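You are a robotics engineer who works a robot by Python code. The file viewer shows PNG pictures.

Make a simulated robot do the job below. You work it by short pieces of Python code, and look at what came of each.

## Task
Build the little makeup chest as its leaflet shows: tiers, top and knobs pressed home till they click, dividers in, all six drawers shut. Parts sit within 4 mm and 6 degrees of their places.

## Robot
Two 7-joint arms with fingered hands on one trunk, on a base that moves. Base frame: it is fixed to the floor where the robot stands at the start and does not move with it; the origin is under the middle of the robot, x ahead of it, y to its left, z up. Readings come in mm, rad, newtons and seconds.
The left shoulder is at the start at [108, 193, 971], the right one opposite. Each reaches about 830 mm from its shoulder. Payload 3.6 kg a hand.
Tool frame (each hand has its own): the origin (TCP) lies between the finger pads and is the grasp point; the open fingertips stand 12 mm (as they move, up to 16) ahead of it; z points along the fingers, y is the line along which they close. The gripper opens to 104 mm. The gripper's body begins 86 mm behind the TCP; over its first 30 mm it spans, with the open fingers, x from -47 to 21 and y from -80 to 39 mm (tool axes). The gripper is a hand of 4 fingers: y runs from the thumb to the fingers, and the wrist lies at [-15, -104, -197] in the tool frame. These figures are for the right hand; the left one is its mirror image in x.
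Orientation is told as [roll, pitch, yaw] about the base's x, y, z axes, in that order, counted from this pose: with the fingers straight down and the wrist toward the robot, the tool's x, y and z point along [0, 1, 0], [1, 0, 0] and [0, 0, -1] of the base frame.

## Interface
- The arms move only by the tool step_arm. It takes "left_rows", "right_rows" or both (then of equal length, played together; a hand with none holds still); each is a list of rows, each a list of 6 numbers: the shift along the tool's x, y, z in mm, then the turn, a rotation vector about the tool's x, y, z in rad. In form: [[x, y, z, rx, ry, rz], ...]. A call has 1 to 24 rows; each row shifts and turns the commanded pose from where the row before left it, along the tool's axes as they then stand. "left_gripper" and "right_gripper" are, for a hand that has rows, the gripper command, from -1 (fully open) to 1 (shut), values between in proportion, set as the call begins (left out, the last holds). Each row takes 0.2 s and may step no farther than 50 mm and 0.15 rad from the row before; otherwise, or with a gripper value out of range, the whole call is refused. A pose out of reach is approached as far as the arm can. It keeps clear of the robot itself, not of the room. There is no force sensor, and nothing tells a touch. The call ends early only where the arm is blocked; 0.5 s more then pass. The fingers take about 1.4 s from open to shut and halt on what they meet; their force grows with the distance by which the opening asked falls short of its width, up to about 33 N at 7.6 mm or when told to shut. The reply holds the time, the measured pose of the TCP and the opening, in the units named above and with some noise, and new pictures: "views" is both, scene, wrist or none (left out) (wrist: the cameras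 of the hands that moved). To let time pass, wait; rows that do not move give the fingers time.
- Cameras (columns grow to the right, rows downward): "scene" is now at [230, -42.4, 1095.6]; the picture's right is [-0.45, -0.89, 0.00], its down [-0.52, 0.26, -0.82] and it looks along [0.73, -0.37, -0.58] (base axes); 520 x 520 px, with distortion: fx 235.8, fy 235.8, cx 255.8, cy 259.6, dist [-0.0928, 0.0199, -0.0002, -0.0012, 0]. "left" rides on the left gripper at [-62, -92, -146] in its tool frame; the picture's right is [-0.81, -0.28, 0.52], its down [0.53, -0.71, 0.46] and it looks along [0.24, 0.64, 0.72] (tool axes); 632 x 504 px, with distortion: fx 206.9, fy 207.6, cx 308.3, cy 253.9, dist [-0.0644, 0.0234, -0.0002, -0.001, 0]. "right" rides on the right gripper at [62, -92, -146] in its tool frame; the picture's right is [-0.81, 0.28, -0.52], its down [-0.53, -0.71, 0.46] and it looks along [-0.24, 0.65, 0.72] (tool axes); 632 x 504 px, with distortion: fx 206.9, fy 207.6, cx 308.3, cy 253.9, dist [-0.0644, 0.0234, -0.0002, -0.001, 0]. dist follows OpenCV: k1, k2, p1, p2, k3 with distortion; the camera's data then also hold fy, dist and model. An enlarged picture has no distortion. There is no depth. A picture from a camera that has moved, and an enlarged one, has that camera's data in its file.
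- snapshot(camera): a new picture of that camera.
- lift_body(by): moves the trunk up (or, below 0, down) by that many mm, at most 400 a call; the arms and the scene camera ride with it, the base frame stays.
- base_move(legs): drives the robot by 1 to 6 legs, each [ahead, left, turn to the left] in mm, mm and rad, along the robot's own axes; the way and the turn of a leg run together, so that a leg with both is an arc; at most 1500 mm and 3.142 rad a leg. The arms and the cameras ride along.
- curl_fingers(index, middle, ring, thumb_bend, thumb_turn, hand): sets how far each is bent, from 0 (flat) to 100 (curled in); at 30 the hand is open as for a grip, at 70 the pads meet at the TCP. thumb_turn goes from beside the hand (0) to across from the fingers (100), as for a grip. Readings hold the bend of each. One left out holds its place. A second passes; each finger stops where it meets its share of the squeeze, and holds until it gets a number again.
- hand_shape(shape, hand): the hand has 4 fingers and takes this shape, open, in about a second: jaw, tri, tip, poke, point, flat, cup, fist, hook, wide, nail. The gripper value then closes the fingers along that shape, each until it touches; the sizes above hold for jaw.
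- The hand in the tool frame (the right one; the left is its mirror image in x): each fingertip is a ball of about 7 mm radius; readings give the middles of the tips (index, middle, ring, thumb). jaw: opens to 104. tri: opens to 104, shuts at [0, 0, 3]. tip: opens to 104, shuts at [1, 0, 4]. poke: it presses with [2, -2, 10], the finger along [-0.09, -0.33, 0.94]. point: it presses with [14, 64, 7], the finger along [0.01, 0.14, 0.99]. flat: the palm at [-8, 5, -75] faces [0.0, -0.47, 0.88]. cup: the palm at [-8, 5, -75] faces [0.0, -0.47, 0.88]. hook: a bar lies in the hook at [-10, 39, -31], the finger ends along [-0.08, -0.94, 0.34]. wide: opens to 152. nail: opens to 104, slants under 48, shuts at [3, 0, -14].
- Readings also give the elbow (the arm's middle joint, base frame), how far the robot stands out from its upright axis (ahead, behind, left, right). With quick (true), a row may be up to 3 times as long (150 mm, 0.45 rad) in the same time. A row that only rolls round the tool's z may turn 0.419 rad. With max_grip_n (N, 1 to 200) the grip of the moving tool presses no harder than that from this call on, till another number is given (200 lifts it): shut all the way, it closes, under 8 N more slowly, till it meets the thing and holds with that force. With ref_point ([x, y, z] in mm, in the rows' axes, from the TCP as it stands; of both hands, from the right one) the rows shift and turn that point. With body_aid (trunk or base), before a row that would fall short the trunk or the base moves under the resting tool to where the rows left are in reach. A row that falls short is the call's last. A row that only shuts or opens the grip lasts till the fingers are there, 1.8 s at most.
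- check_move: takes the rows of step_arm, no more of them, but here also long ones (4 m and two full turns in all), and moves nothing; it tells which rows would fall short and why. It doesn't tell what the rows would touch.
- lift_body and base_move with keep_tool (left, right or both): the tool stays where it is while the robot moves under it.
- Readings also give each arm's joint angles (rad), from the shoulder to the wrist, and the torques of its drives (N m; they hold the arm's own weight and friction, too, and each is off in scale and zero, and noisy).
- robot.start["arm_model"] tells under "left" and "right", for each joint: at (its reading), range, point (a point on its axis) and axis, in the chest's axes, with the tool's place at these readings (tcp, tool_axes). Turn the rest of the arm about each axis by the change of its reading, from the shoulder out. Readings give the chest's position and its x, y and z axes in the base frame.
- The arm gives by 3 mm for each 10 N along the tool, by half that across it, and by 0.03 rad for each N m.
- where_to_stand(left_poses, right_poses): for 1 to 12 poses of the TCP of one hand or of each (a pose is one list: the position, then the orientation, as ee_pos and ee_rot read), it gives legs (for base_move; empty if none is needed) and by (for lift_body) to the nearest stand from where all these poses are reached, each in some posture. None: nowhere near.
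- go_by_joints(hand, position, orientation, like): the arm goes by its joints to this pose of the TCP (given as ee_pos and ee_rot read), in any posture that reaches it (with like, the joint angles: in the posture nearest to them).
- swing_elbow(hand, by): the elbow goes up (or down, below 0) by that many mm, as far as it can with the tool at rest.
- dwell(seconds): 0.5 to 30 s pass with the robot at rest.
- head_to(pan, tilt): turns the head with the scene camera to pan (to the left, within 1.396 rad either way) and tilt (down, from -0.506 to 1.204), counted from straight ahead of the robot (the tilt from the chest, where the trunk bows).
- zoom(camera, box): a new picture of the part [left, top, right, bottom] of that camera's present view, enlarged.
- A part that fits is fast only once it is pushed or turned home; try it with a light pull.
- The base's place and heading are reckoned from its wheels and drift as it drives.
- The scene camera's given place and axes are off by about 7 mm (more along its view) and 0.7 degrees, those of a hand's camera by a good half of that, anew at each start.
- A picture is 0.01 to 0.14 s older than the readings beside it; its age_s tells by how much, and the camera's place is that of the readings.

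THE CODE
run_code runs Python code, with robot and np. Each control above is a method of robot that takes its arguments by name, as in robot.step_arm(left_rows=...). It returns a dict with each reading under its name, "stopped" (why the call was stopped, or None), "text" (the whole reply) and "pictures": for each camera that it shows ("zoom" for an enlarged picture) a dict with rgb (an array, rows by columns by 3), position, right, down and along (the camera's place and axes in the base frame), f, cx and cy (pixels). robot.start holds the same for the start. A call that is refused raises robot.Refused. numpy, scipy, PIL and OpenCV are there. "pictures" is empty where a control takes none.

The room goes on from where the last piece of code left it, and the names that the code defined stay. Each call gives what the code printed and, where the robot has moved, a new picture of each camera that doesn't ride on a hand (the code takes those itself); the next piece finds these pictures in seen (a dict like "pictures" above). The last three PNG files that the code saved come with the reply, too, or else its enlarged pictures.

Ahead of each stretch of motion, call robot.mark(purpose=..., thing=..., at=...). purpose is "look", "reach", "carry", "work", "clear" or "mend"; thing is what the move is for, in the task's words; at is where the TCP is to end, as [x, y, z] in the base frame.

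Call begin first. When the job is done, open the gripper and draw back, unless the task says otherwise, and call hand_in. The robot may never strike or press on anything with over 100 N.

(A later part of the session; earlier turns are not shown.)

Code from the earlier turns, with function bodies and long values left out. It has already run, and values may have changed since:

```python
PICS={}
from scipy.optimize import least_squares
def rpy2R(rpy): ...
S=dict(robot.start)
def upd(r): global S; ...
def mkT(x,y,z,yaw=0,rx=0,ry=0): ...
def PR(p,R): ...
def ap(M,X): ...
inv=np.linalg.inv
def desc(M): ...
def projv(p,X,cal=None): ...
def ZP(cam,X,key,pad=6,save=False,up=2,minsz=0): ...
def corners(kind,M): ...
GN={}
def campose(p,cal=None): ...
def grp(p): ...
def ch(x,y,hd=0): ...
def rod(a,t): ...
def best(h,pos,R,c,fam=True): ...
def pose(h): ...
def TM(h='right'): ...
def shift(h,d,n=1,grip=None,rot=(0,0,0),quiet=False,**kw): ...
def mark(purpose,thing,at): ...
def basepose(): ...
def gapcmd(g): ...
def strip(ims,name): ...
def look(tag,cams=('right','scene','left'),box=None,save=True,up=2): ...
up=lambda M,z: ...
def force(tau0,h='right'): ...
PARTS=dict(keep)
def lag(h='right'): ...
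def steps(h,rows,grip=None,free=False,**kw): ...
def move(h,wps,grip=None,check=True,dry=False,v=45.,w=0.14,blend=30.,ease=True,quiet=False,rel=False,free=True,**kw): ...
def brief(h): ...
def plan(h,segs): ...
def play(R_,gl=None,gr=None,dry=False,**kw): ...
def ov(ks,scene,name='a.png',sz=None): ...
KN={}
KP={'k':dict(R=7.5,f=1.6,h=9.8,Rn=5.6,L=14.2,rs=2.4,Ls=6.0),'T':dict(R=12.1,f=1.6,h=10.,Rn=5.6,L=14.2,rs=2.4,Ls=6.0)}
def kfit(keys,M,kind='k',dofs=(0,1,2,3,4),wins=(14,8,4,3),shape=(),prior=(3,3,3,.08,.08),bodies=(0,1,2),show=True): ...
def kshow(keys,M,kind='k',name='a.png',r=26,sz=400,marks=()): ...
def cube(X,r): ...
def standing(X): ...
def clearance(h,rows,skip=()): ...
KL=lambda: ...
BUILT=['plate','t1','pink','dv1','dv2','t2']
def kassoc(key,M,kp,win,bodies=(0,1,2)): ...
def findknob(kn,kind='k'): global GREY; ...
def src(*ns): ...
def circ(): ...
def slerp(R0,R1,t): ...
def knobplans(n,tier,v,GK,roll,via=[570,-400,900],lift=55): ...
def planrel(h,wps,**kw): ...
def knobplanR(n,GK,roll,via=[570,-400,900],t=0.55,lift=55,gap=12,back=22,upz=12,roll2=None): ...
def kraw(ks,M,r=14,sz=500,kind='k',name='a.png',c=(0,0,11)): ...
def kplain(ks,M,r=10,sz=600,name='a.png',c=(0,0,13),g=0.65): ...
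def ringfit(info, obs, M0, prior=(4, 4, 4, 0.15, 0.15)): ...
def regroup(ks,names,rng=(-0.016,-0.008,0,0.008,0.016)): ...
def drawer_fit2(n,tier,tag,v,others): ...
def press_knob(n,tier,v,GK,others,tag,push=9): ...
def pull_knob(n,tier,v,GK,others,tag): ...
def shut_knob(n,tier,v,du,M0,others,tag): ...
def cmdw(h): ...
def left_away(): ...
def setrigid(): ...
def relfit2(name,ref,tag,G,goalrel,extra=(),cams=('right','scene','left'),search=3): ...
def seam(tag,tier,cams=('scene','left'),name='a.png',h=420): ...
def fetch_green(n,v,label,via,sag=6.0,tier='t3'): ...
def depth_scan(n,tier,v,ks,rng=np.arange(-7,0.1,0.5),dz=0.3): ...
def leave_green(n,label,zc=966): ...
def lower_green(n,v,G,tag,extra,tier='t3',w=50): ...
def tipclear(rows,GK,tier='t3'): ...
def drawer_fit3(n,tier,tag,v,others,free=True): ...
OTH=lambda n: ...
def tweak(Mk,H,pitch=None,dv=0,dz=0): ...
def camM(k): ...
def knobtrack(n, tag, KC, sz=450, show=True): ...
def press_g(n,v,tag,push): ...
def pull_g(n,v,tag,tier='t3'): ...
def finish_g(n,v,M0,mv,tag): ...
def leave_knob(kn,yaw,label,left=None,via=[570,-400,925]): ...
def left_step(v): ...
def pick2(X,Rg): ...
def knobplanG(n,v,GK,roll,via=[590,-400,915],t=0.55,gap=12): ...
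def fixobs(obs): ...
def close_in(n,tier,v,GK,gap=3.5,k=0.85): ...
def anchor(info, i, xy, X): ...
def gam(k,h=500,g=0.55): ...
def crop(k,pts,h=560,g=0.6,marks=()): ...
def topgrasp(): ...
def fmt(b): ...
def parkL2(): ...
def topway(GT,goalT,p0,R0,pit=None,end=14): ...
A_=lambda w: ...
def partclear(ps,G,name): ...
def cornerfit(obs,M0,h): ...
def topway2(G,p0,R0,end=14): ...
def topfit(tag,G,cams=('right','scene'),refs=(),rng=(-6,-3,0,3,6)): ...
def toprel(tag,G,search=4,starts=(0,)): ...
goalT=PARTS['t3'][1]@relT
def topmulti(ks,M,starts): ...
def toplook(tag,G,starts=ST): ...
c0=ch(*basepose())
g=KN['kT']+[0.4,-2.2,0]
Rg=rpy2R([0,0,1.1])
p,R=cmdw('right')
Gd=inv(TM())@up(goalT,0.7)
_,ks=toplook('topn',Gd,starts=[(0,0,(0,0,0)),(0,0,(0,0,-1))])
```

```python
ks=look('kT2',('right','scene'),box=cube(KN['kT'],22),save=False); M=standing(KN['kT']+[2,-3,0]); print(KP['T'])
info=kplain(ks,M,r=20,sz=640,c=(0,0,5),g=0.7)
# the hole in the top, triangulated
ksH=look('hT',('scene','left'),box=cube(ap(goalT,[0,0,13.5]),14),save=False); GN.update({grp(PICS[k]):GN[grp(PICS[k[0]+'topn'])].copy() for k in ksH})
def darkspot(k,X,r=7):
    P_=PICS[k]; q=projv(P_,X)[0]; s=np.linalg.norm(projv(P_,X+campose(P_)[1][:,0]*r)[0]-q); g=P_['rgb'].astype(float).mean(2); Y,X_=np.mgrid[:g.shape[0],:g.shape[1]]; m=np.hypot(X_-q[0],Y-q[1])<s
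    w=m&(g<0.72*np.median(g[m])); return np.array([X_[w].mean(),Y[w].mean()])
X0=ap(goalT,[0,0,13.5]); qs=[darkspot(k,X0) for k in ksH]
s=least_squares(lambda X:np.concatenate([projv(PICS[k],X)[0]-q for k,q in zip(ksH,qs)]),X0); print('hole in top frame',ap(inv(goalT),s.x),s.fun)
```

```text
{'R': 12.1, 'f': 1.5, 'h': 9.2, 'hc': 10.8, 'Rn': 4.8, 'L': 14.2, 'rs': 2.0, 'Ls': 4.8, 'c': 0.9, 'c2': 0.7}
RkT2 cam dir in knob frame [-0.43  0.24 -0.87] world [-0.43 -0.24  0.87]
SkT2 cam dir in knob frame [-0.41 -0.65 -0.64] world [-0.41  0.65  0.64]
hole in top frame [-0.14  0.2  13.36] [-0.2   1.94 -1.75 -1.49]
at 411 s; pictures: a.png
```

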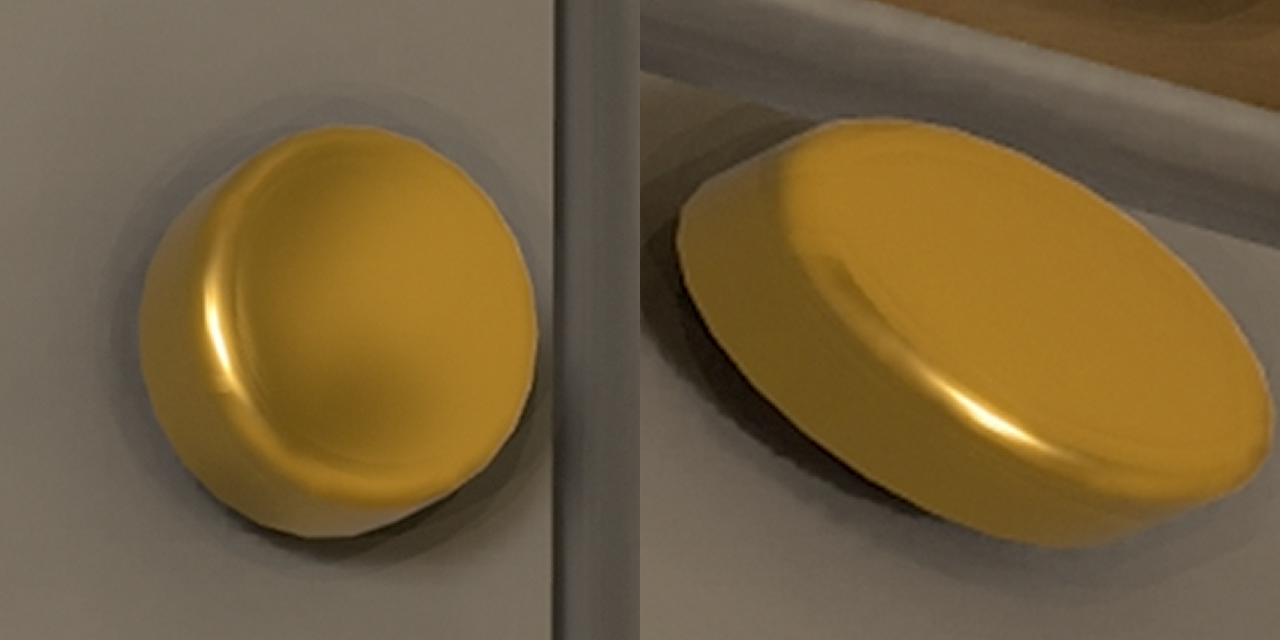

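```python
for R_ in (12.0,11.5,11.0):
  for h_ in (9.2,):
    obs=[(0,xy,R_-0.3,0.8) for xy in ((345,125),(440,152),(505,225),(538,335),(515,420))]+[(0,xy,R_,h_) for xy in ((140,325),(155,395),(215,485),(320,538),(165,240))]
    obsS=[(1,xy,R_-0.3,0.8) for xy in ((240,118),(400,165),(520,250),(610,345),(636,420))]+[(1,xy,R_,h_) for xy in ((38,240),(75,345),(190,450),(320,522),(420,548))]
    for o_,pr in ((obs,(4,4,.02,.002,.002)),(obsS,(4,4,.02,.002,.002)),(obs+obsS,(4,4,4,.002,.002))):
        Mk=ringfit(info,o_,M,prior=pr); print(R_,Mk[:3,3]-KN['kT'])
```

```text
[ 0.3  0.5  1.3  0.6  0.8  0.1  1.   1.4 -0.3  0.5  0.4  0.1  0.  -0.  -0. ]
12.0 [ 3.68 -3.32 -0.  ]
[ 0.3  0.5  1.3  0.2  0.2  0.9 -0.2  0.8  0.8  0.4 -0.1  0.1  0.   0.1 -0.1]
12.0 [ 1.61 -3.51 -0.  ]
[ 0.2 -1.  -0.9 -1.9 -1.2  2.8  3.7  3.4  0.1  2.7  3.8  2.8  2.7  0.1 -2.1  2.3 -1.  -1.1 -2.  -3.4  0.2  0.1 -0.   0.1 -0.1]
12.0 [ 2.73 -3.44  0.1 ]
[-1.3 -1.  -0.2 -1.1 -0.9 -1.2 -0.2  0.  -1.9 -0.8  0.4  0.1 -0.  -0.   0. ]
11.5 [ 3.6  -3.33  0.  ]
[-1.5 -0.6  0.2 -1.2 -1.7 -1.4 -1.6 -0.2 -0.2 -1.  -0.1  0.1 -0.  -0.2  0. ]
11.5 [ 1.54 -3.53  0.  ]
[-1.1 -2.4 -2.4 -3.6 -3.1  1.7  2.5  1.9 -1.7  1.6  1.9  1.8  1.8 -0.8 -3.5 -0.2 -2.6 -2.3 -3.1 -4.6  0.1  0.1 -0.1 -0.2  0.1]
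11.5 [ 2.52 -3.43  0.28]
[-2.8 -2.6 -1.8 -2.7 -2.6 -2.5 -1.5 -1.4 -3.4 -2.2  0.4  0.1 -0.1  0.   0. ]
11.0 [ 3.52 -3.35  0.  ]
[-3.3 -1.8 -0.9 -2.6 -3.7 -3.6 -2.9 -1.3 -1.4 -2.5 -0.1  0.1 -0.1 -0.5  0.1]
11.0 [ 1.49 -3.55  0.  ]
[-2.5 -3.8 -3.9 -5.3 -5.   0.5  1.3  0.5 -3.5  0.4  0.   0.7  0.9 -1.9 -5.1 -2.7 -4.1 -3.5 -4.3 -5.9  0.1  0.1 -0.1 -0.4  0.2]
11.0 [ 2.35 -3.42  0.42]
at 411 s; pictures: none, as the robot has not moved
```

```python
KP['T'].update(R=11.75,Rn=5.3,rs=2.3,Ls=4.6,h=9.2,hc=11.0,c2=1.0)
X=KN['kT']+[3.0,-3.4,0]; mark('reach','top knob',X)
g=X+Rg[:,1]*0.5+[0,0,0.2]
move('right',[(g,Rg)],v=10,rel=True,grip=gapcmd(38)); print(S['right_fingertips'])
shift('right',[0,0,0],n=1,grip=1,max_grip_n=20); print(S['right_fingertips'],circ())
GK=inv(TM())@standing(X); print(desc(GK))
ks=look('kTg',cams=('right','scene'),box=cube(X,26),save=False); kshow(ks,standing(X),'T',sz=320)
```

```text
right t 412.6 p [ 749.37 -665.1   806.2 ] rpy [ 0.06  0.06 63.03] gap 38.6 lag [ 0.27 -0.23  0.16] q [ 2.   1.8 -1.7  1.8  2.2 -0.9 -1.2] elb [ 436. -779. 1091.] 
[[8.1, 25.7, 3.7], [-9.2, 25.7, 3.7], [-24.7, -6.6, -55.4], [0.3, -26.1, 2.5]]
right t 414.1 p [ 749.27 -665.    806.6 ] rpy [ 0.06  0.06 63.03] gap 16.4 lag [ 0.17 -0.13  0.56] q [ 2.   1.8 -1.7  1.8  2.2 -0.9 -1.2] elb [ 436. -779. 1091.] 
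[[8.4, 12.7, 4.5], [-7.7, 14.3, 4.4], [-25.0, -6.9, -55.8], [0.9, -18.3, 3.3]] (array([-1.13, -1.4 ]), np.float64(17.020200027631518))
p=[ 0.04  0.5  -0.38] rpy(deg)=[  0.03   0.08 153.03]
at 414 s; pictures: scene, a.png
```

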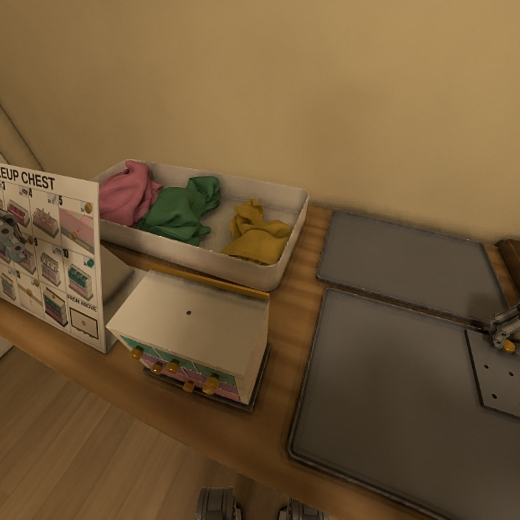

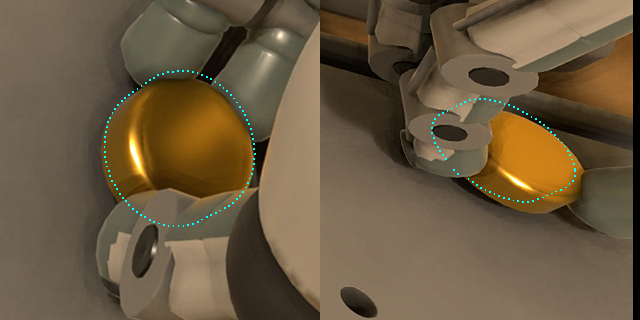

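```python
GK[:2,3]=[-0.5,-0.6]; KLT=18.8
HoleT=goalT@mkT(0,0,13.5); Rk=rpy2R([0,0,1.75])
def toolT(h,GK,R,d=(0,0)): return (ap(HoleT,[d[0],d[1],h])-R@ap(GK,[0,0,KLT]),R)
mark('carry','top knob',toolT(-4.6,GK,Rk)[0]); p,R=cmdw('right'); a,Ra=toolT(15,GK,Rk)
rr=plan('right',[([(p+[0,0,14],R)],dict(v=10,w=0.14,blend=5,ease=False)),([(p+[0,0,50],R),(np.array([690,-400,965.]),slerp(R,Rk,0.55)),(a+[5,-85,18],Rk),(a+[0,-15,12],Rk),(a,Rk)],dict(v=42,w=0.14,blend=20))])
clearance('right',rr); play({'right':rr}); print(S['right_fingertips'],circ())
def regT(tag):
    C_=np.vstack([corners(*PARTS['top']),corners(*PARTS['t3'])]); ks=look(tag,box=np.vstack([C_+[0,0,10],C_-[0,0,30]]),save=False); regroup(ks,['top','t3','t2','g1','g2','g3'],rng=(-0.012,-0.004,0.004,0.012)); return ks
PARTS['top']=('top',goalT); ks=regT('kT3')
M=TM()@GK; ks=look('kT4',box=np.vstack([cube(ap(M,[0,0,8]),22),cube(HoleT[:3,3],10)]),save=False); info=kplain(ks,M,r=26,sz=640,c=(0,0,15),g=0.7)
```

```text
right clearance (mm,row,pt) {}
right t 418.4 p [ 616.18 -132.53  979.1 ] rpy [ 0.17  0.17 99.93] gap 13.7 lag [-0.15  1.71  0.16] q [ 2.3  0.4 -1.4  2.1  1.7 -1.   0.2] elb [ 711. -494. 1145.] 
[[8.4, 12.7, 4.5], [-9.7, 11.2, 2.4], [-25.3, -3.0, -66.3], [0.1, -15.7, 2.9]] (array([ 0.37, -0.37]), np.float64(15.336132682481939))
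RkT3 score [238, 146, 126, 113] corr [-0.84 -0.01 -0.38] [ 1.29 -3.04  5.39]
SkT3 score [578, 371, 311, 221] corr [-0.28  0.43  0.63] [ 1.74 -1.06  0.84]
LkT3 score [626, 412, 330, 292] corr [-0.75  0.04 -0.13] [ 2.3  -0.53 -1.12]
RkT4 cam dir in knob frame [-0.49  0.27 -0.83] world [-0.23 -0.5   0.83]
SkT4 cam dir in knob frame [-0.59  0.07 -0.8 ] world [-0.43 -0.41  0.8 ]
LkT4 cam dir in knob frame [-0.02 -0.75 -0.66] world [-0.47  0.59  0.66]
at 418 s; pictures: scene, a.png
```

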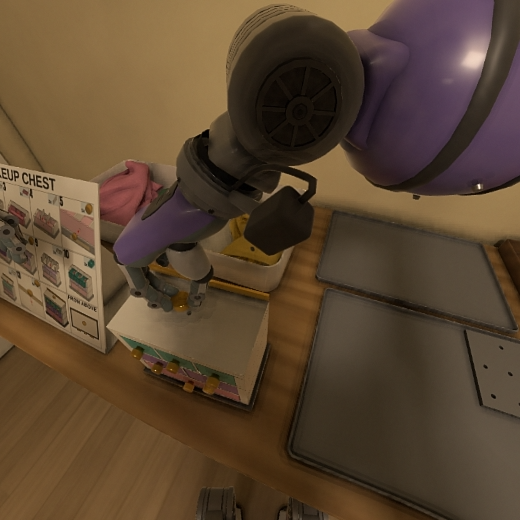

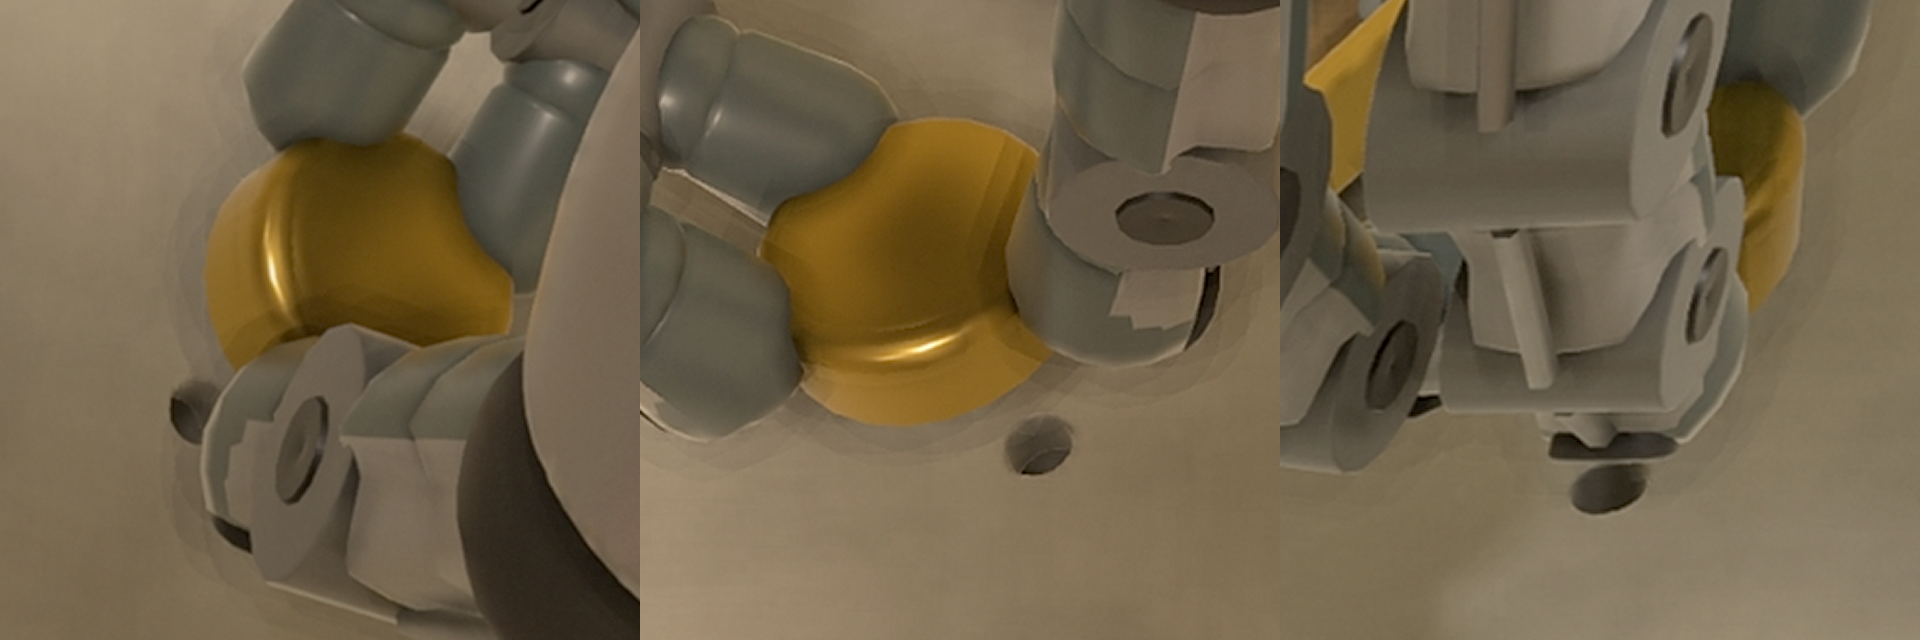

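```python
inf=list(info); H0=HoleT[:3,3]; anchor(inf,0,(200,413),H0); anchor(inf,1,(399,445),H0); anchor(inf,2,(329,489),H0)
RU,RL=11.45,11.75
obs=[(0,xy,RL,9.2) for xy in ((206,280),(215,215),(240,180),(213,335),(235,372))]+[(0,xy,RU,0.8) for xy in ((410,135),(445,158),(512,285),(510,330))]\
   +[(1,xy,RU,0.8) for xy in ((265,120),(320,119),(385,143),(125,235),(120,255))]+[(1,xy,RL,9.2) for xy in ((170,395),(215,420),(270,426),(340,408),(408,362))]\
   +[(2,xy,RU,0.8) for xy in ((440,85),(490,85),(522,125))]+[(2,xy,RL,9.2) for xy in ((521,245),(475,310))]
Mk=ringfit(inf,obs,M); E=inv(HoleT)@Mk
print('tip',ap(E,[0,0,KLT]),'top centre',E[:3,3],'axis deg',np.degrees(E[:2,2]),desc(inv(TM())@Mk)); print('tips in knob frame',ap(inv(Mk)@TM(),np.array(S['right_fingertips'])[[0,1,3]]))
kraw(ks,Mk,r=22,kind='T',c=(0,0,9))
```

```text
anchor RkT4 [-4.9  5.4]
anchor SkT4 [-0.2 -0.2]
anchor LkT4 [-0.2  3.6]
[ 0.6 -0.2  0.1  0.1  0.8  0.7  1.   0.  -0.5 -0.7 -0.5 -0.3 -0.  -0.3 -0.1 -0.3 -0.1  0.4  0.2  1.7 -0.7 -0.4 -1.2 -0.3 -0.2 -0.1  0.2  0.6 -0. ]
tip [-2.46  3.45 14.31] top centre [-1.24  2.28 33.04] axis deg [-3.72  3.57] p=[ 0.33 -0.5   0.61] rpy(deg)=[  5.22  -0.23 153.02]
tips in knob frame [[ -1.19 -15.01   5.28]
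 [ 14.25  -5.69   2.26]
 [ -6.68  13.8    1.06]]
at 418 s; pictures: a.png
```

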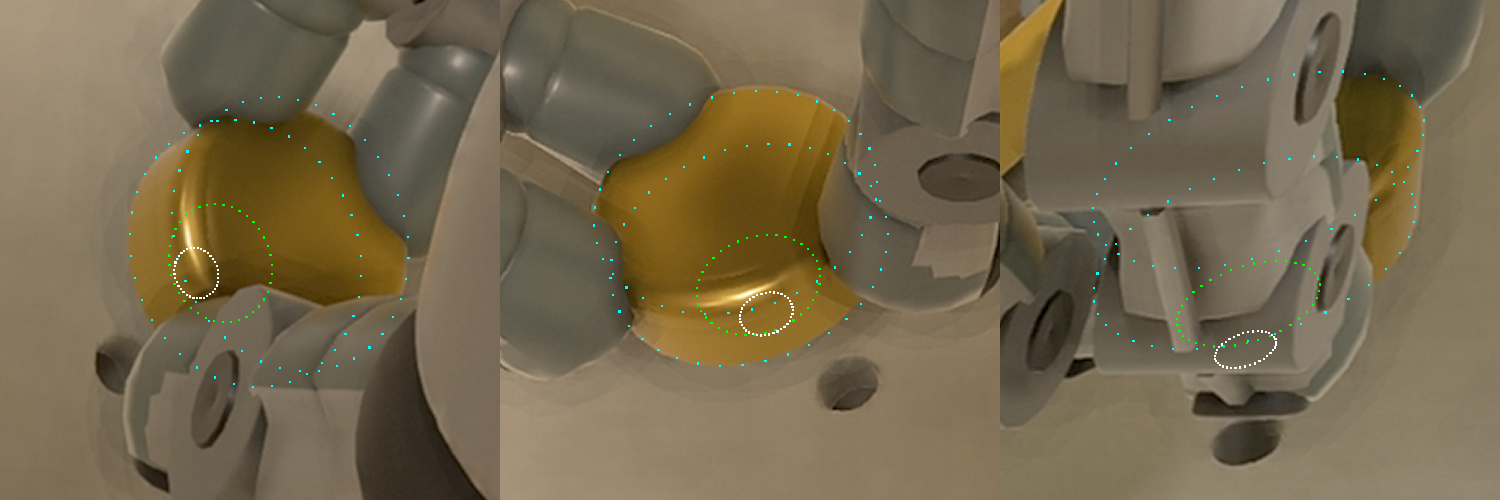

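```python
c=ap(Mk,[0,0,5]); ax=Mk[:3,2]; Mk2=PR(c,rod(np.cross(ax,[0,0,-1]),0.2))@PR(-c,np.eye(3))@Mk; GK=inv(TM())@Mk2; print(ap(inv(HoleT)@Mk2,[0,0,KLT]))
def aimT(h,GK,k=0.9,d=(0,0)):
    p,R=pose('right'); ax=R@GK[:3,2]; return toolT(h,GK,rod(np.cross(ax,[0,0,-1]),k)@R,d)
mark('work','top knob',aimT(-4.6,GK)[0])
move('right',[aimT(6,GK),aimT(3,GK)],v=4,w=0.03,rel=True,blend=1); print(S['right_fingertips'])
ks=regT('kT5'); M=TM()@GK; ks=look('kT6',box=np.vstack([cube(ap(M,[0,0,8]),22),cube(HoleT[:3,3],10)]),save=False); info=kplain(ks,M,r=20,sz=640,c=(0,0,7),g=0.7)
print('by readings',ap(inv(HoleT)@M,[0,0,KLT]))
```

```text
[-2.28  3.28 14.29]
right t 419.8 p [ 617.21 -136.95  967.  ] rpy [-1.95  3.15 99.99] gap 13.7 lag [-0.24 -0.17 -0.47] q [ 2.3  0.4 -1.5  2.1  1.7 -1.   0.2] elb [ 709. -489. 1152.] 
[[7.8, 13.1, 4.1], [-9.7, 11.2, 2.4], [-25.3, -3.0, -66.3], [0.1, -15.7, 2.9]]
RkT5 score [207, 175, 151, 138] corr [-0.61  0.41  0.81] [7.45 1.46 6.87]
SkT5 score [574, 357, 308, 217] corr [-0.23  0.53  0.45] [ 2.22 -1.05  0.76]
LkT5 score [603, 401, 322, 292] corr [-0.67  0.23 -0.21] [ 3.16 -0.95 -1.2 ]
RkT6 cam dir in knob frame [-0.5   0.22 -0.84] world [-0.27 -0.48  0.83]
SkT6 cam dir in knob frame [-0.58  0.05 -0.82] world [-0.43 -0.39  0.81]
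LkT6 cam dir in knob frame [-0.01 -0.76 -0.66] world [-0.46  0.59  0.66]
by readings [ 0.01 -1.85  2.16]
at 420 s; pictures: scene, a.png
```

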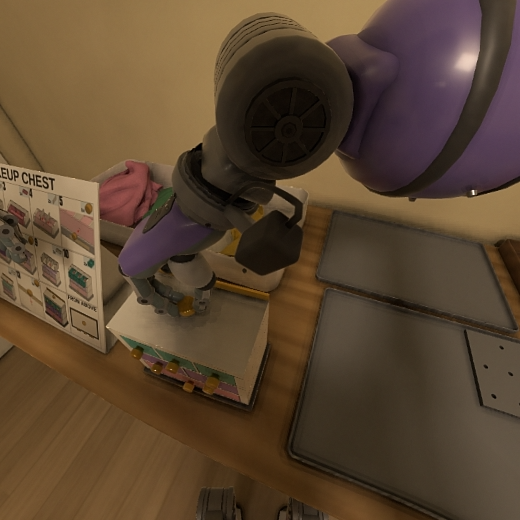

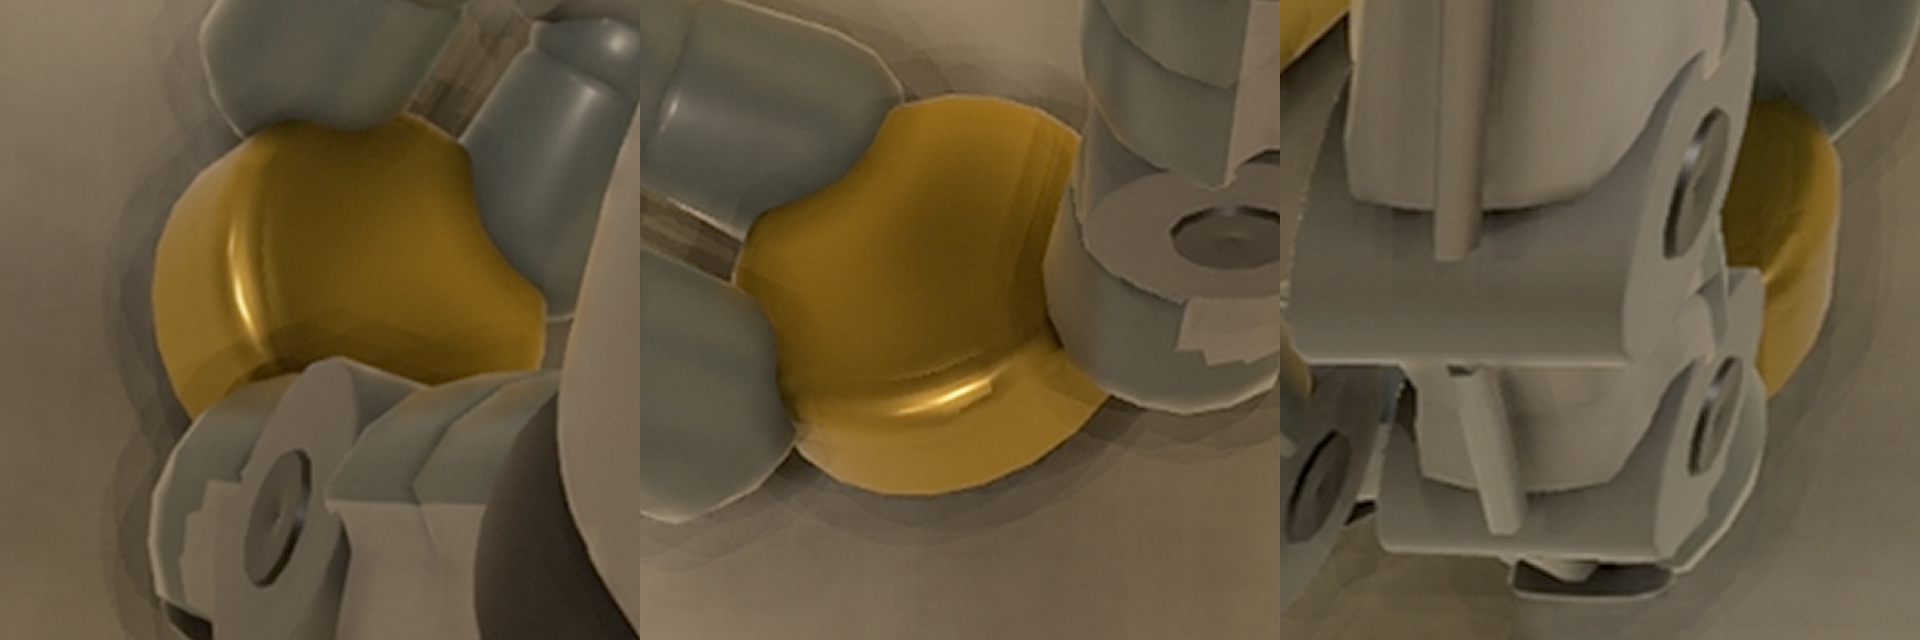

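```python
inf=list(info); k,q,s,sz=inf[2]; inf[2]=(k,q-np.array([-0.2,4.0])*2*s/sz,s,sz)
oR=[(0,xy,RL,9.2) for xy in ((153,300),(165,218),(200,170),(162,365),(190,418))]+[(0,xy,RU,0.8) for xy in ((415,115),(462,145),(545,305),(541,360))]
oS=[(1,xy,RU,0.8) for xy in ((265,103),(330,95),(390,106),(436,135),(108,235),(95,275))]+[(1,xy,RL,9.2) for xy in ((160,455),(215,485),(285,495),(380,468),(465,402))]
oL=[(2,xy,RU,0.8) for xy in ((480,98),(520,105),(558,160))]+[(2,xy,RL,9.2) for xy in ((552,290),(525,350),(492,398))]
for nm,o_,pr in (('S+L',oS+oL,(4,4,4,.15,.15)),('S+L stiff',oS+oL,(4,4,4,.01,.01)),('all',oR+oS+oL,(4,4,4,.15,.15))):
    Mk=ringfit(inf,o_,M,prior=pr); E=inv(HoleT)@Mk; print(nm,'tip',ap(E,[0,0,KLT]),'mid',ap(E,[0,0,5]),'axis deg',np.degrees(E[:2,2]))
print(lag())
```

```text
[-0.3 -0.7 -0.8 -0.3  0.7 -0.1 -0.1  0.  -0.1  0.7  0.5  1.4 -0.4 -0.2 -1.3  0.4 -1.1  0.  -0.1 -0.3  0.3  0.1]
S+L tip [-0.39 -0.72  3.55] mid [-0.1  -1.49 17.32] axis deg [-1.19  3.2 ]
[-0.5 -0.7 -0.8 -0.4  0.5  0.1 -0.2  0.1  0.   0.5  0.3  1.8 -0.3 -0.8 -1.2  0.3 -0.8  0.1 -0.1 -0.3  0.1  0.1]
S+L stiff tip [-0.1  -1.29  3.38] mid [-0.05 -1.44 17.18] axis deg [-0.19  0.59]
[ 0.8 -0.1  0.   0.4  0.8  0.5  0.6 -0.5 -0.7 -0.2 -0.5 -0.6 -0.2  0.7  0.1 -0.4 -0.1 -0.2  0.4  0.2  1.8 -0.4 -0.8 -1.5  0.1 -1.1  0.1 -0.1 -0.3  0.1  0.1]
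all tip [-0.07 -1.14  3.46] mid [-0.02 -1.42 17.26] axis deg [-0.2   1.16]
[-0.24 -0.17 -0.47]
at 420 s; pictures: none, as the robot has not moved
```

```python
GK=inv(TM())@Mk; tau0=np.array(S['right_joint torques']); R=pose('right')[1]; vdir=HoleT[:3,1]
d1=R.T@(vdir*0.9+HoleT[:3,0]*0.15+[0,0,-1.6]); d2=R.T@np.array([0,0,-5.4])
steps('right',[list(d1/2)+[0,0,0]]*2+[list(d2/3)+[0,0,0]]*3); brief('right'); print(force(tau0),S['right_fingertips'])
def trackT(tag,GK):
    ks=regT(tag+'a'); M=TM()@GK; ks=look(tag+'b',box=np.vstack([cube(ap(M,[0,0,8]),22),cube(HoleT[:3,3],10)]),save=False)
    Mk=kfit(ks[1:],M,'T',bodies=(0,),wins=(12,6,3),prior=(2,2,2,.02,.02)); E=inv(HoleT)@Mk
    print('by readings',ap(inv(HoleT)@M,[0,0,KLT]),'fit tip',ap(E,[0,0,KLT]),'axis',np.degrees(E[:2,2])); kraw(ks,Mk,r=20,kind='T',c=(0,0,7),sz=450); return Mk
Mk=trackT('kT7',GK)
```

```text
right t 420.9 p [ 617.35 -134.45  962.1 ] rpy [-2.01  2.98 99.93] gap 13.7 lag [-0.31  1.45  1.63] q [ 2.3  0.4 -1.5  2.1  1.6 -1.   0.2] elb [ 713. -490. 1148.] 
[-0.18 -0.79 -2.65] [[7.8, 13.1, 4.1], [-9.7, 11.2, 2.4], [-25.3, -3.0, -66.3], [0.1, -15.7, 2.9]]
RkT7a score [241, 165, 148, 131] corr [-1.04  0.73 -0.1 ] [4.7  3.06 6.79]
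SkT7a score [568, 363, 300, 221] corr [-0.29  0.4   0.22] [ 2.34 -1.    0.6 ]
LkT7a score [609, 409, 332, 296] corr [-0.81  0.2  -0.14] [ 2.63 -0.3  -1.49]
knob fit [('SkT7b', 57, 0, 0.49), ('LkT7b', 17, 0, 0.77)] dx [0.9  1.09 1.34] [-0.3  0.1]
by readings [-0.1   1.42 -1.44] fit tip [ 1.36  1.18 -2.79] axis [0.11 1.2 ]
at 421 s; pictures: scene, a.png
```

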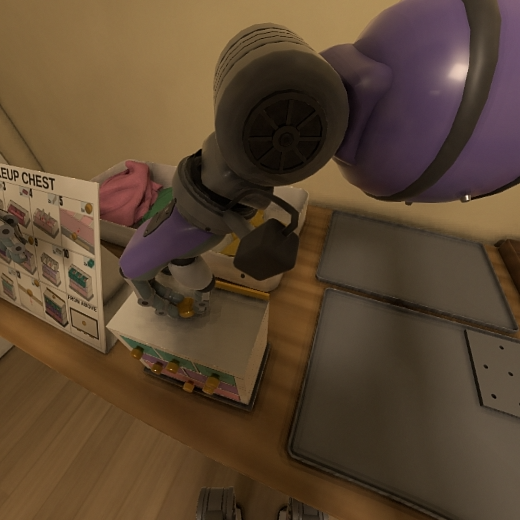

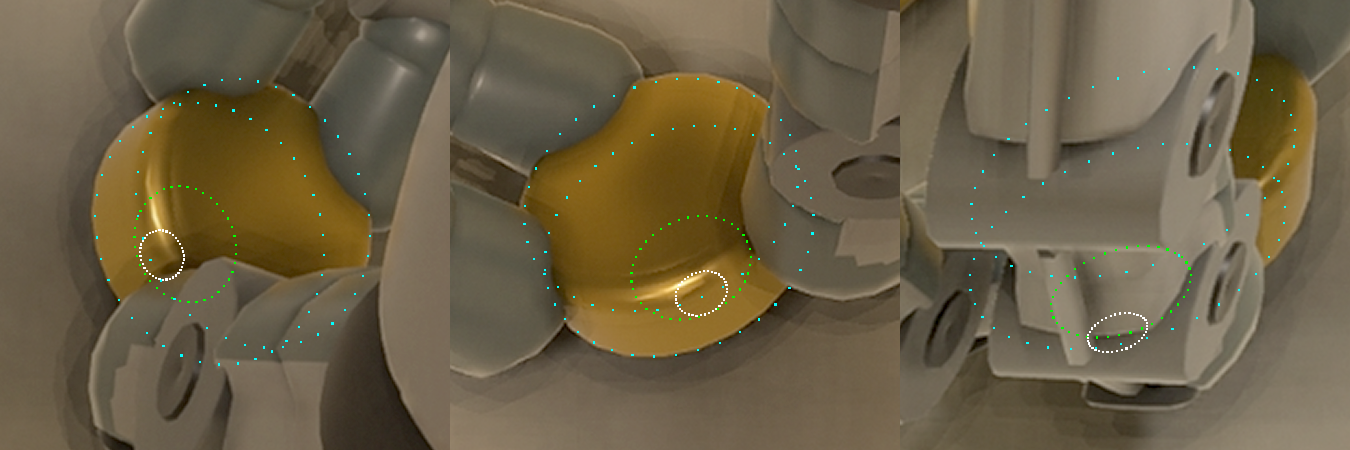

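```python
ks=['RkT7b','SkT7b','LkT7b']; inf=kplain(ks,Mk,r=20,sz=450,c=(0,0,7),g=0.7,name='b.png'); k,q,s,sz=inf[2]; inf[2]=(k,q-np.array([-0.2,3.0])*2*s/sz,s,sz)
oS=[(1,xy,RU,0.8) for xy in ((195,78),(240,72),(285,80),(318,100),(82,165))]+[(1,xy,RL,9.2) for xy in ((118,325),(160,351),(210,357),(280,335),(337,292))]
oL=[(2,xy,RU,0.8) for xy in ((350,55),(385,57),(414,95))]+[(2,xy,RL,9.2) for xy in ((411,190),(390,232),(367,265))]
for pr in ((6,6,6,.15,.15),(6,6,6,.01,.01)):
    M2=ringfit(inf,oS+oL,Mk,prior=pr); E=inv(HoleT)@M2; print('tip',ap(E,[0,0,KLT]),'mid',ap(E,[0,0,5]),'axis deg',np.degrees(E[:2,2]))
```

```text
RkT7b cam dir in knob frame [-0.5   0.22 -0.84] world [-0.27 -0.49  0.83]
SkT7b cam dir in knob frame [-0.56  0.05 -0.82] world [-0.42 -0.39  0.82]
LkT7b cam dir in knob frame [-0.01 -0.75 -0.66] world [-0.46  0.58  0.67]
[-0.1 -0.6 -0.8 -0.7 -0.3  0.1 -0.4 -0.3  0.5 -0.1  1.4 -0.5 -0.  -1.2  0.3 -0.9 -0.2  0.1 -0.4  0.5  0.1]
tip [-0.12  1.18 -0.49] mid [ 0.37 -0.08 13.25] axis deg [-2.03  5.22]
[-0.3 -0.6 -0.8 -0.9 -0.4 -0.1 -0.2 -0.2  0.4 -0.2  1.9 -0.4 -0.6 -1.2  0.3 -0.4 -0.2  0.  -0.3  0.2  0.1]
tip [ 0.45  0.33 -0.77] mid [ 0.43  0.02 13.03] axis deg [0.08 1.29]
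at 421 s; pictures: b.png
```

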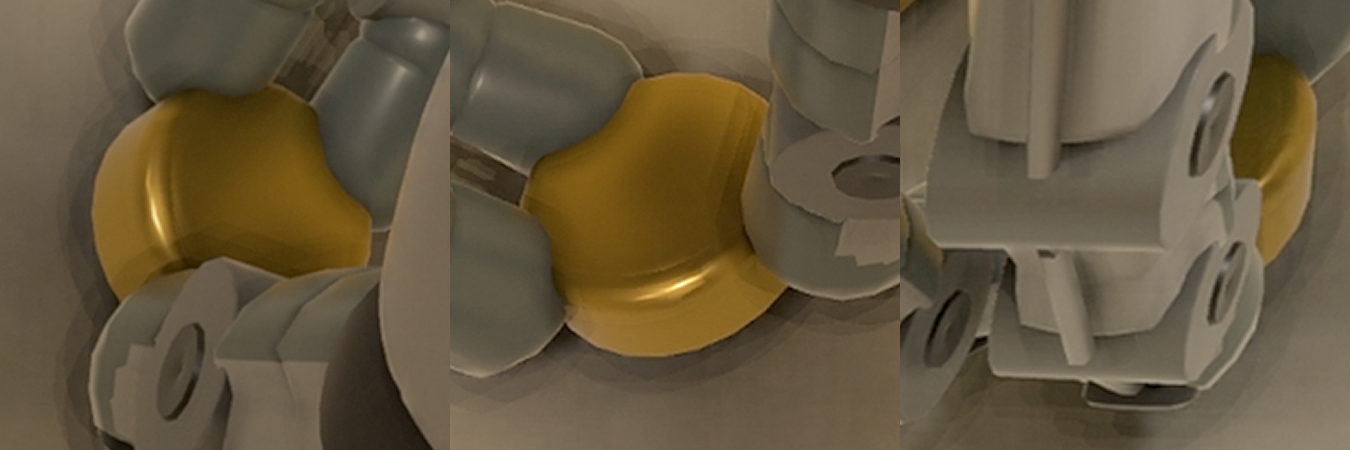

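```python
GK=inv(TM())@M2
shift('right',-vdir*1.8+[0,0,-0.6],n=3); print(force(tau0),S['right_fingertips'], ap(inv(HoleT)@TM()@GK,[0,0,KLT]))
ks=regT('kT8a'); M=TM()@GK; ks=look('kT8b',box=np.vstack([cube(ap(M,[0,0,8]),22),cube(HoleT[:3,3],10)]),save=False); kraw(ks,M,r=20,kind='T',c=(0,0,7),sz=450)
```

```text
right t 421.6 p [ 617.24 -134.85  962.  ] rpy [-2.01  2.75 99.99] gap 13.6 lag [-0.29  2.85  2.12] q [ 2.3  0.4 -1.5  2.1  1.6 -1.   0.2] elb [ 708. -490. 1147.] 
[ 0.52 -4.53 -3.81] [[7.8, 13.1, 4.1], [-9.7, 11.2, 2.4], [-25.3, -3.0, -66.3], [0.2, -14.6, 2.8]] [ 0.35 -0.   -0.87]
RkT8a score [214, 164, 149, 120] corr [-1.36  0.28 -0.21] [ 2.97 -3.12  5.53]
SkT8a score [565, 382, 312, 229] corr [-0.28  0.52  0.35] [ 2.37 -1.01  0.81]
LkT8a score [612, 409, 331, 294] corr [-0.82  0.16 -0.14] [ 2.47 -0.21 -1.51]
at 422 s; pictures: scene, a.png
```

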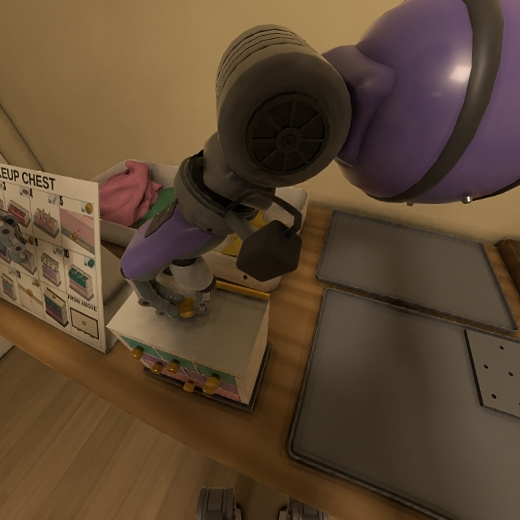

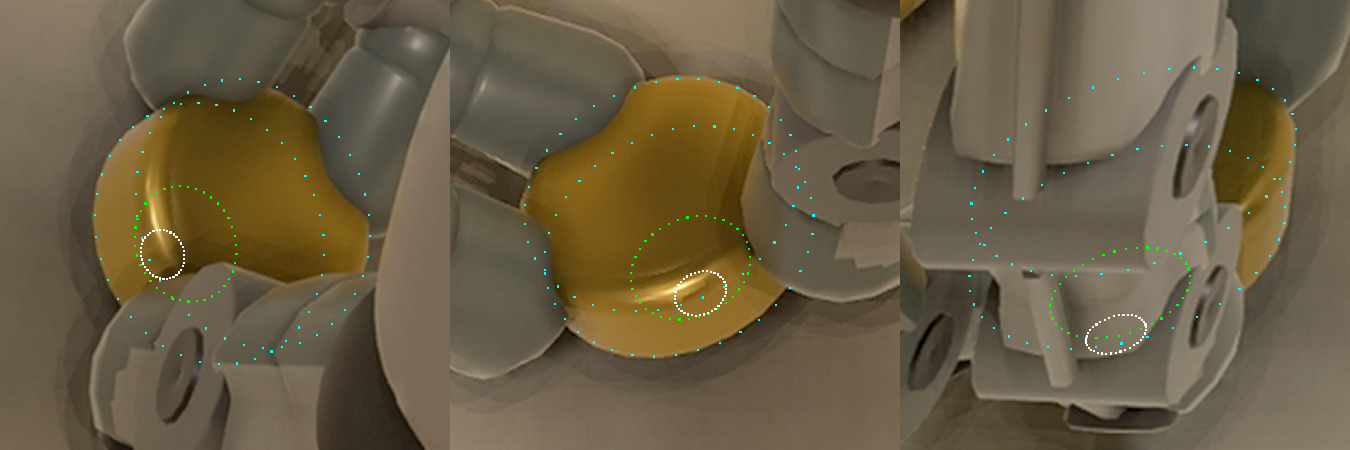

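```python
shift('right',vdir*0.6+[0,0,-4],n=3); print(force(tau0),S['right_fingertips'], ap(inv(HoleT)@TM()@GK,[0,0,KLT]))
ks=regT('kT9a'); M=TM()@GK; ks=look('kT9b',box=np.vstack([cube(ap(M,[0,0,8]),22),cube(HoleT[:3,3],10)]),save=False); kraw(ks,M,r=20,kind='T',c=(0,0,7),sz=450)
```

```text
right t 422.6 p [ 616.63 -135.74  960.5 ] rpy [-2.01  2.75 99.99] gap 13.6 lag [-0.95  1.39  4.63] q [ 2.3  0.4 -1.5  2.1  1.6 -1.   0.2] elb [ 712. -492. 1147.] 
[ 0.96 -5.84 -3.83] [[8.8, 14.2, 4.0], [-9.7, 11.2, 2.4], [-25.3, -3.0, -66.3], [0.2, -14.6, 2.8]] [-0.2  -0.94 -2.37]
RkT9a score [241, 162, 147, 132] corr [-1.39  0.79  0.19] [5.06 3.59 6.98]
SkT9a score [586, 370, 299, 215] corr [-0.34  0.44  0.51] [ 1.87 -0.75  0.89]
LkT9a score [618, 406, 333, 294] corr [-0.84  0.22 -0.12] [ 2.64 -0.17 -1.8 ]
at 423 s; pictures: scene, a.png
```

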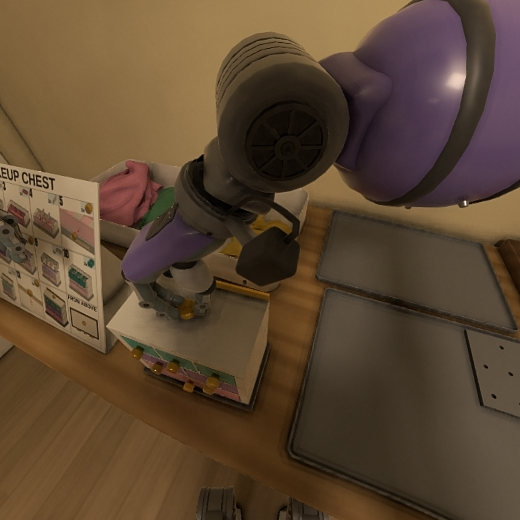

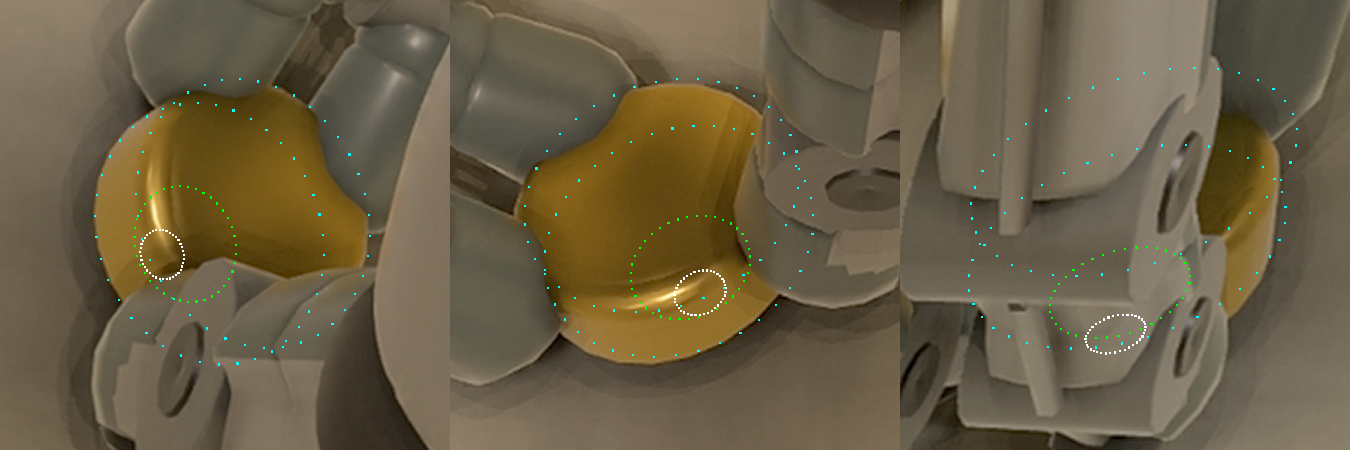

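```python
shift('right',vdir*1.2+[0,0,-7],n=4); print(force(tau0),S['right_fingertips'], ap(inv(HoleT)@TM()@GK,[0,0,KLT]))
SEAT=PR(ap(HoleT,[0,0,14.2]),np.diag([1.,-1,-1]))
ks=regT('kT10a'); ks=look('kT10b',box=np.vstack([cube(ap(SEAT,[0,0,8]),22),cube(HoleT[:3,3],10)]),save=False); kraw(ks,SEAT,r=20,kind='T',c=(0,0,7),sz=450)
```

```text
right t 423.8 p [ 617.66 -133.75  957.5 ] rpy [-2.12  2.52 99.88] gap 14.0 lag [-0.    2.23  8.63] q [ 2.3  0.4 -1.5  2.1  1.6 -1.   0.2] elb [ 711. -488. 1144.] 
[ -0.21  -1.19 -16.81] [[8.0, 12.7, 3.2], [-9.8, 10.9, 3.3], [-25.3, -3.0, -66.3], [-0.9, -16.1, 3.2]] [ 0.71  1.19 -5.38]
RkT10a score [230, 168, 140, 126] corr [-1.41  0.11  0.23] [5.85 0.44 4.83]
SkT10a score [559, 360, 294, 213] corr [-0.42  0.35  0.32] [ 2.03 -0.46  0.34]
LkT10a score [652, 386, 333, 312] corr [ 0.49 -0.42  0.24] [1.91 3.16 0.35]
at 424 s; pictures: scene, a.png
```

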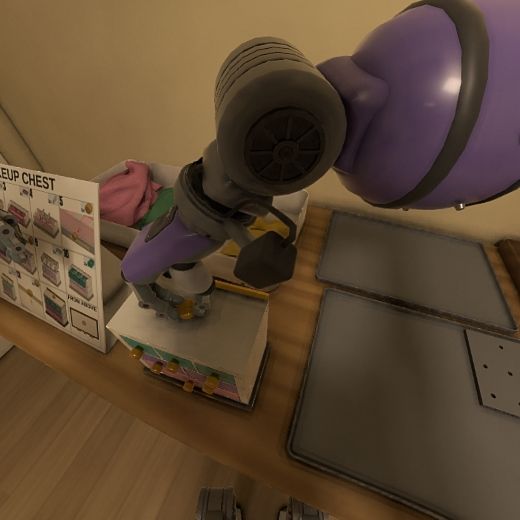

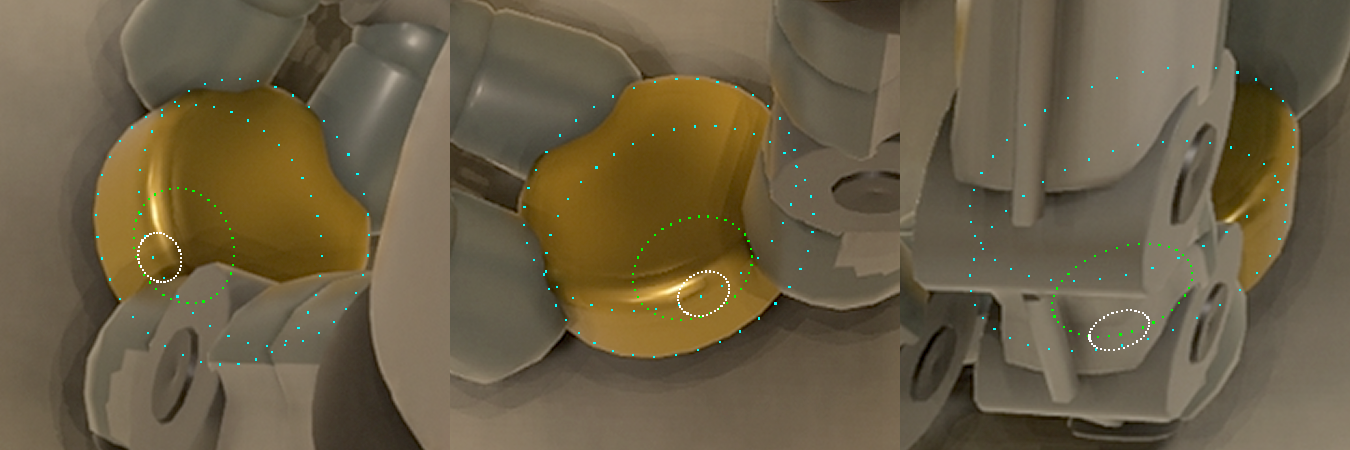

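```python
shift('right',[0,0,lag()[2]+4.6],n=4); print(force(tau0),S['right_fingertips'], ap(inv(HoleT)@TM()@GK,[0,0,KLT]))
ks=regT('kT11a'); ks=look('kT11b',box=np.vstack([cube(ap(SEAT,[0,0,8]),22),cube(HoleT[:3,3],10)]),save=False); kraw(ks,SEAT,r=20,kind='T',c=(0,0,7),sz=400,name='b.png'); seam('s5','top',h=380)
```

```text
right t 425.1 p [ 617.84 -134.86  962.9 ] rpy [-2.01  2.98 99.93] gap 13.3 lag [0.16 0.97 0.8 ] q [ 2.3  0.4 -1.5  2.1  1.6 -1.   0.2] elb [ 712. -491. 1149.] 
[ 0.13 -2.4   2.02] [[7.7, 13.1, 3.8], [-9.7, 12.2, 4.1], [-25.3, -3.0, -66.3], [-1.1, -15.7, 3.1]] [ 0.97 -0.04  0.03]
RkT11a score [201, 172, 151, 119] corr [-1.19  0.89  0.21] [4.71 1.58 7.07]
SkT11a score [558, 365, 303, 226] corr [-0.28  0.38  0.3 ] [ 2.18 -1.11  0.37]
LkT11a score [658, 384, 336, 311] corr [ 0.48 -0.39  0.24] [ 1.64  3.4  -0.05]
at 425 s; pictures: scene, b.png, a.png
```

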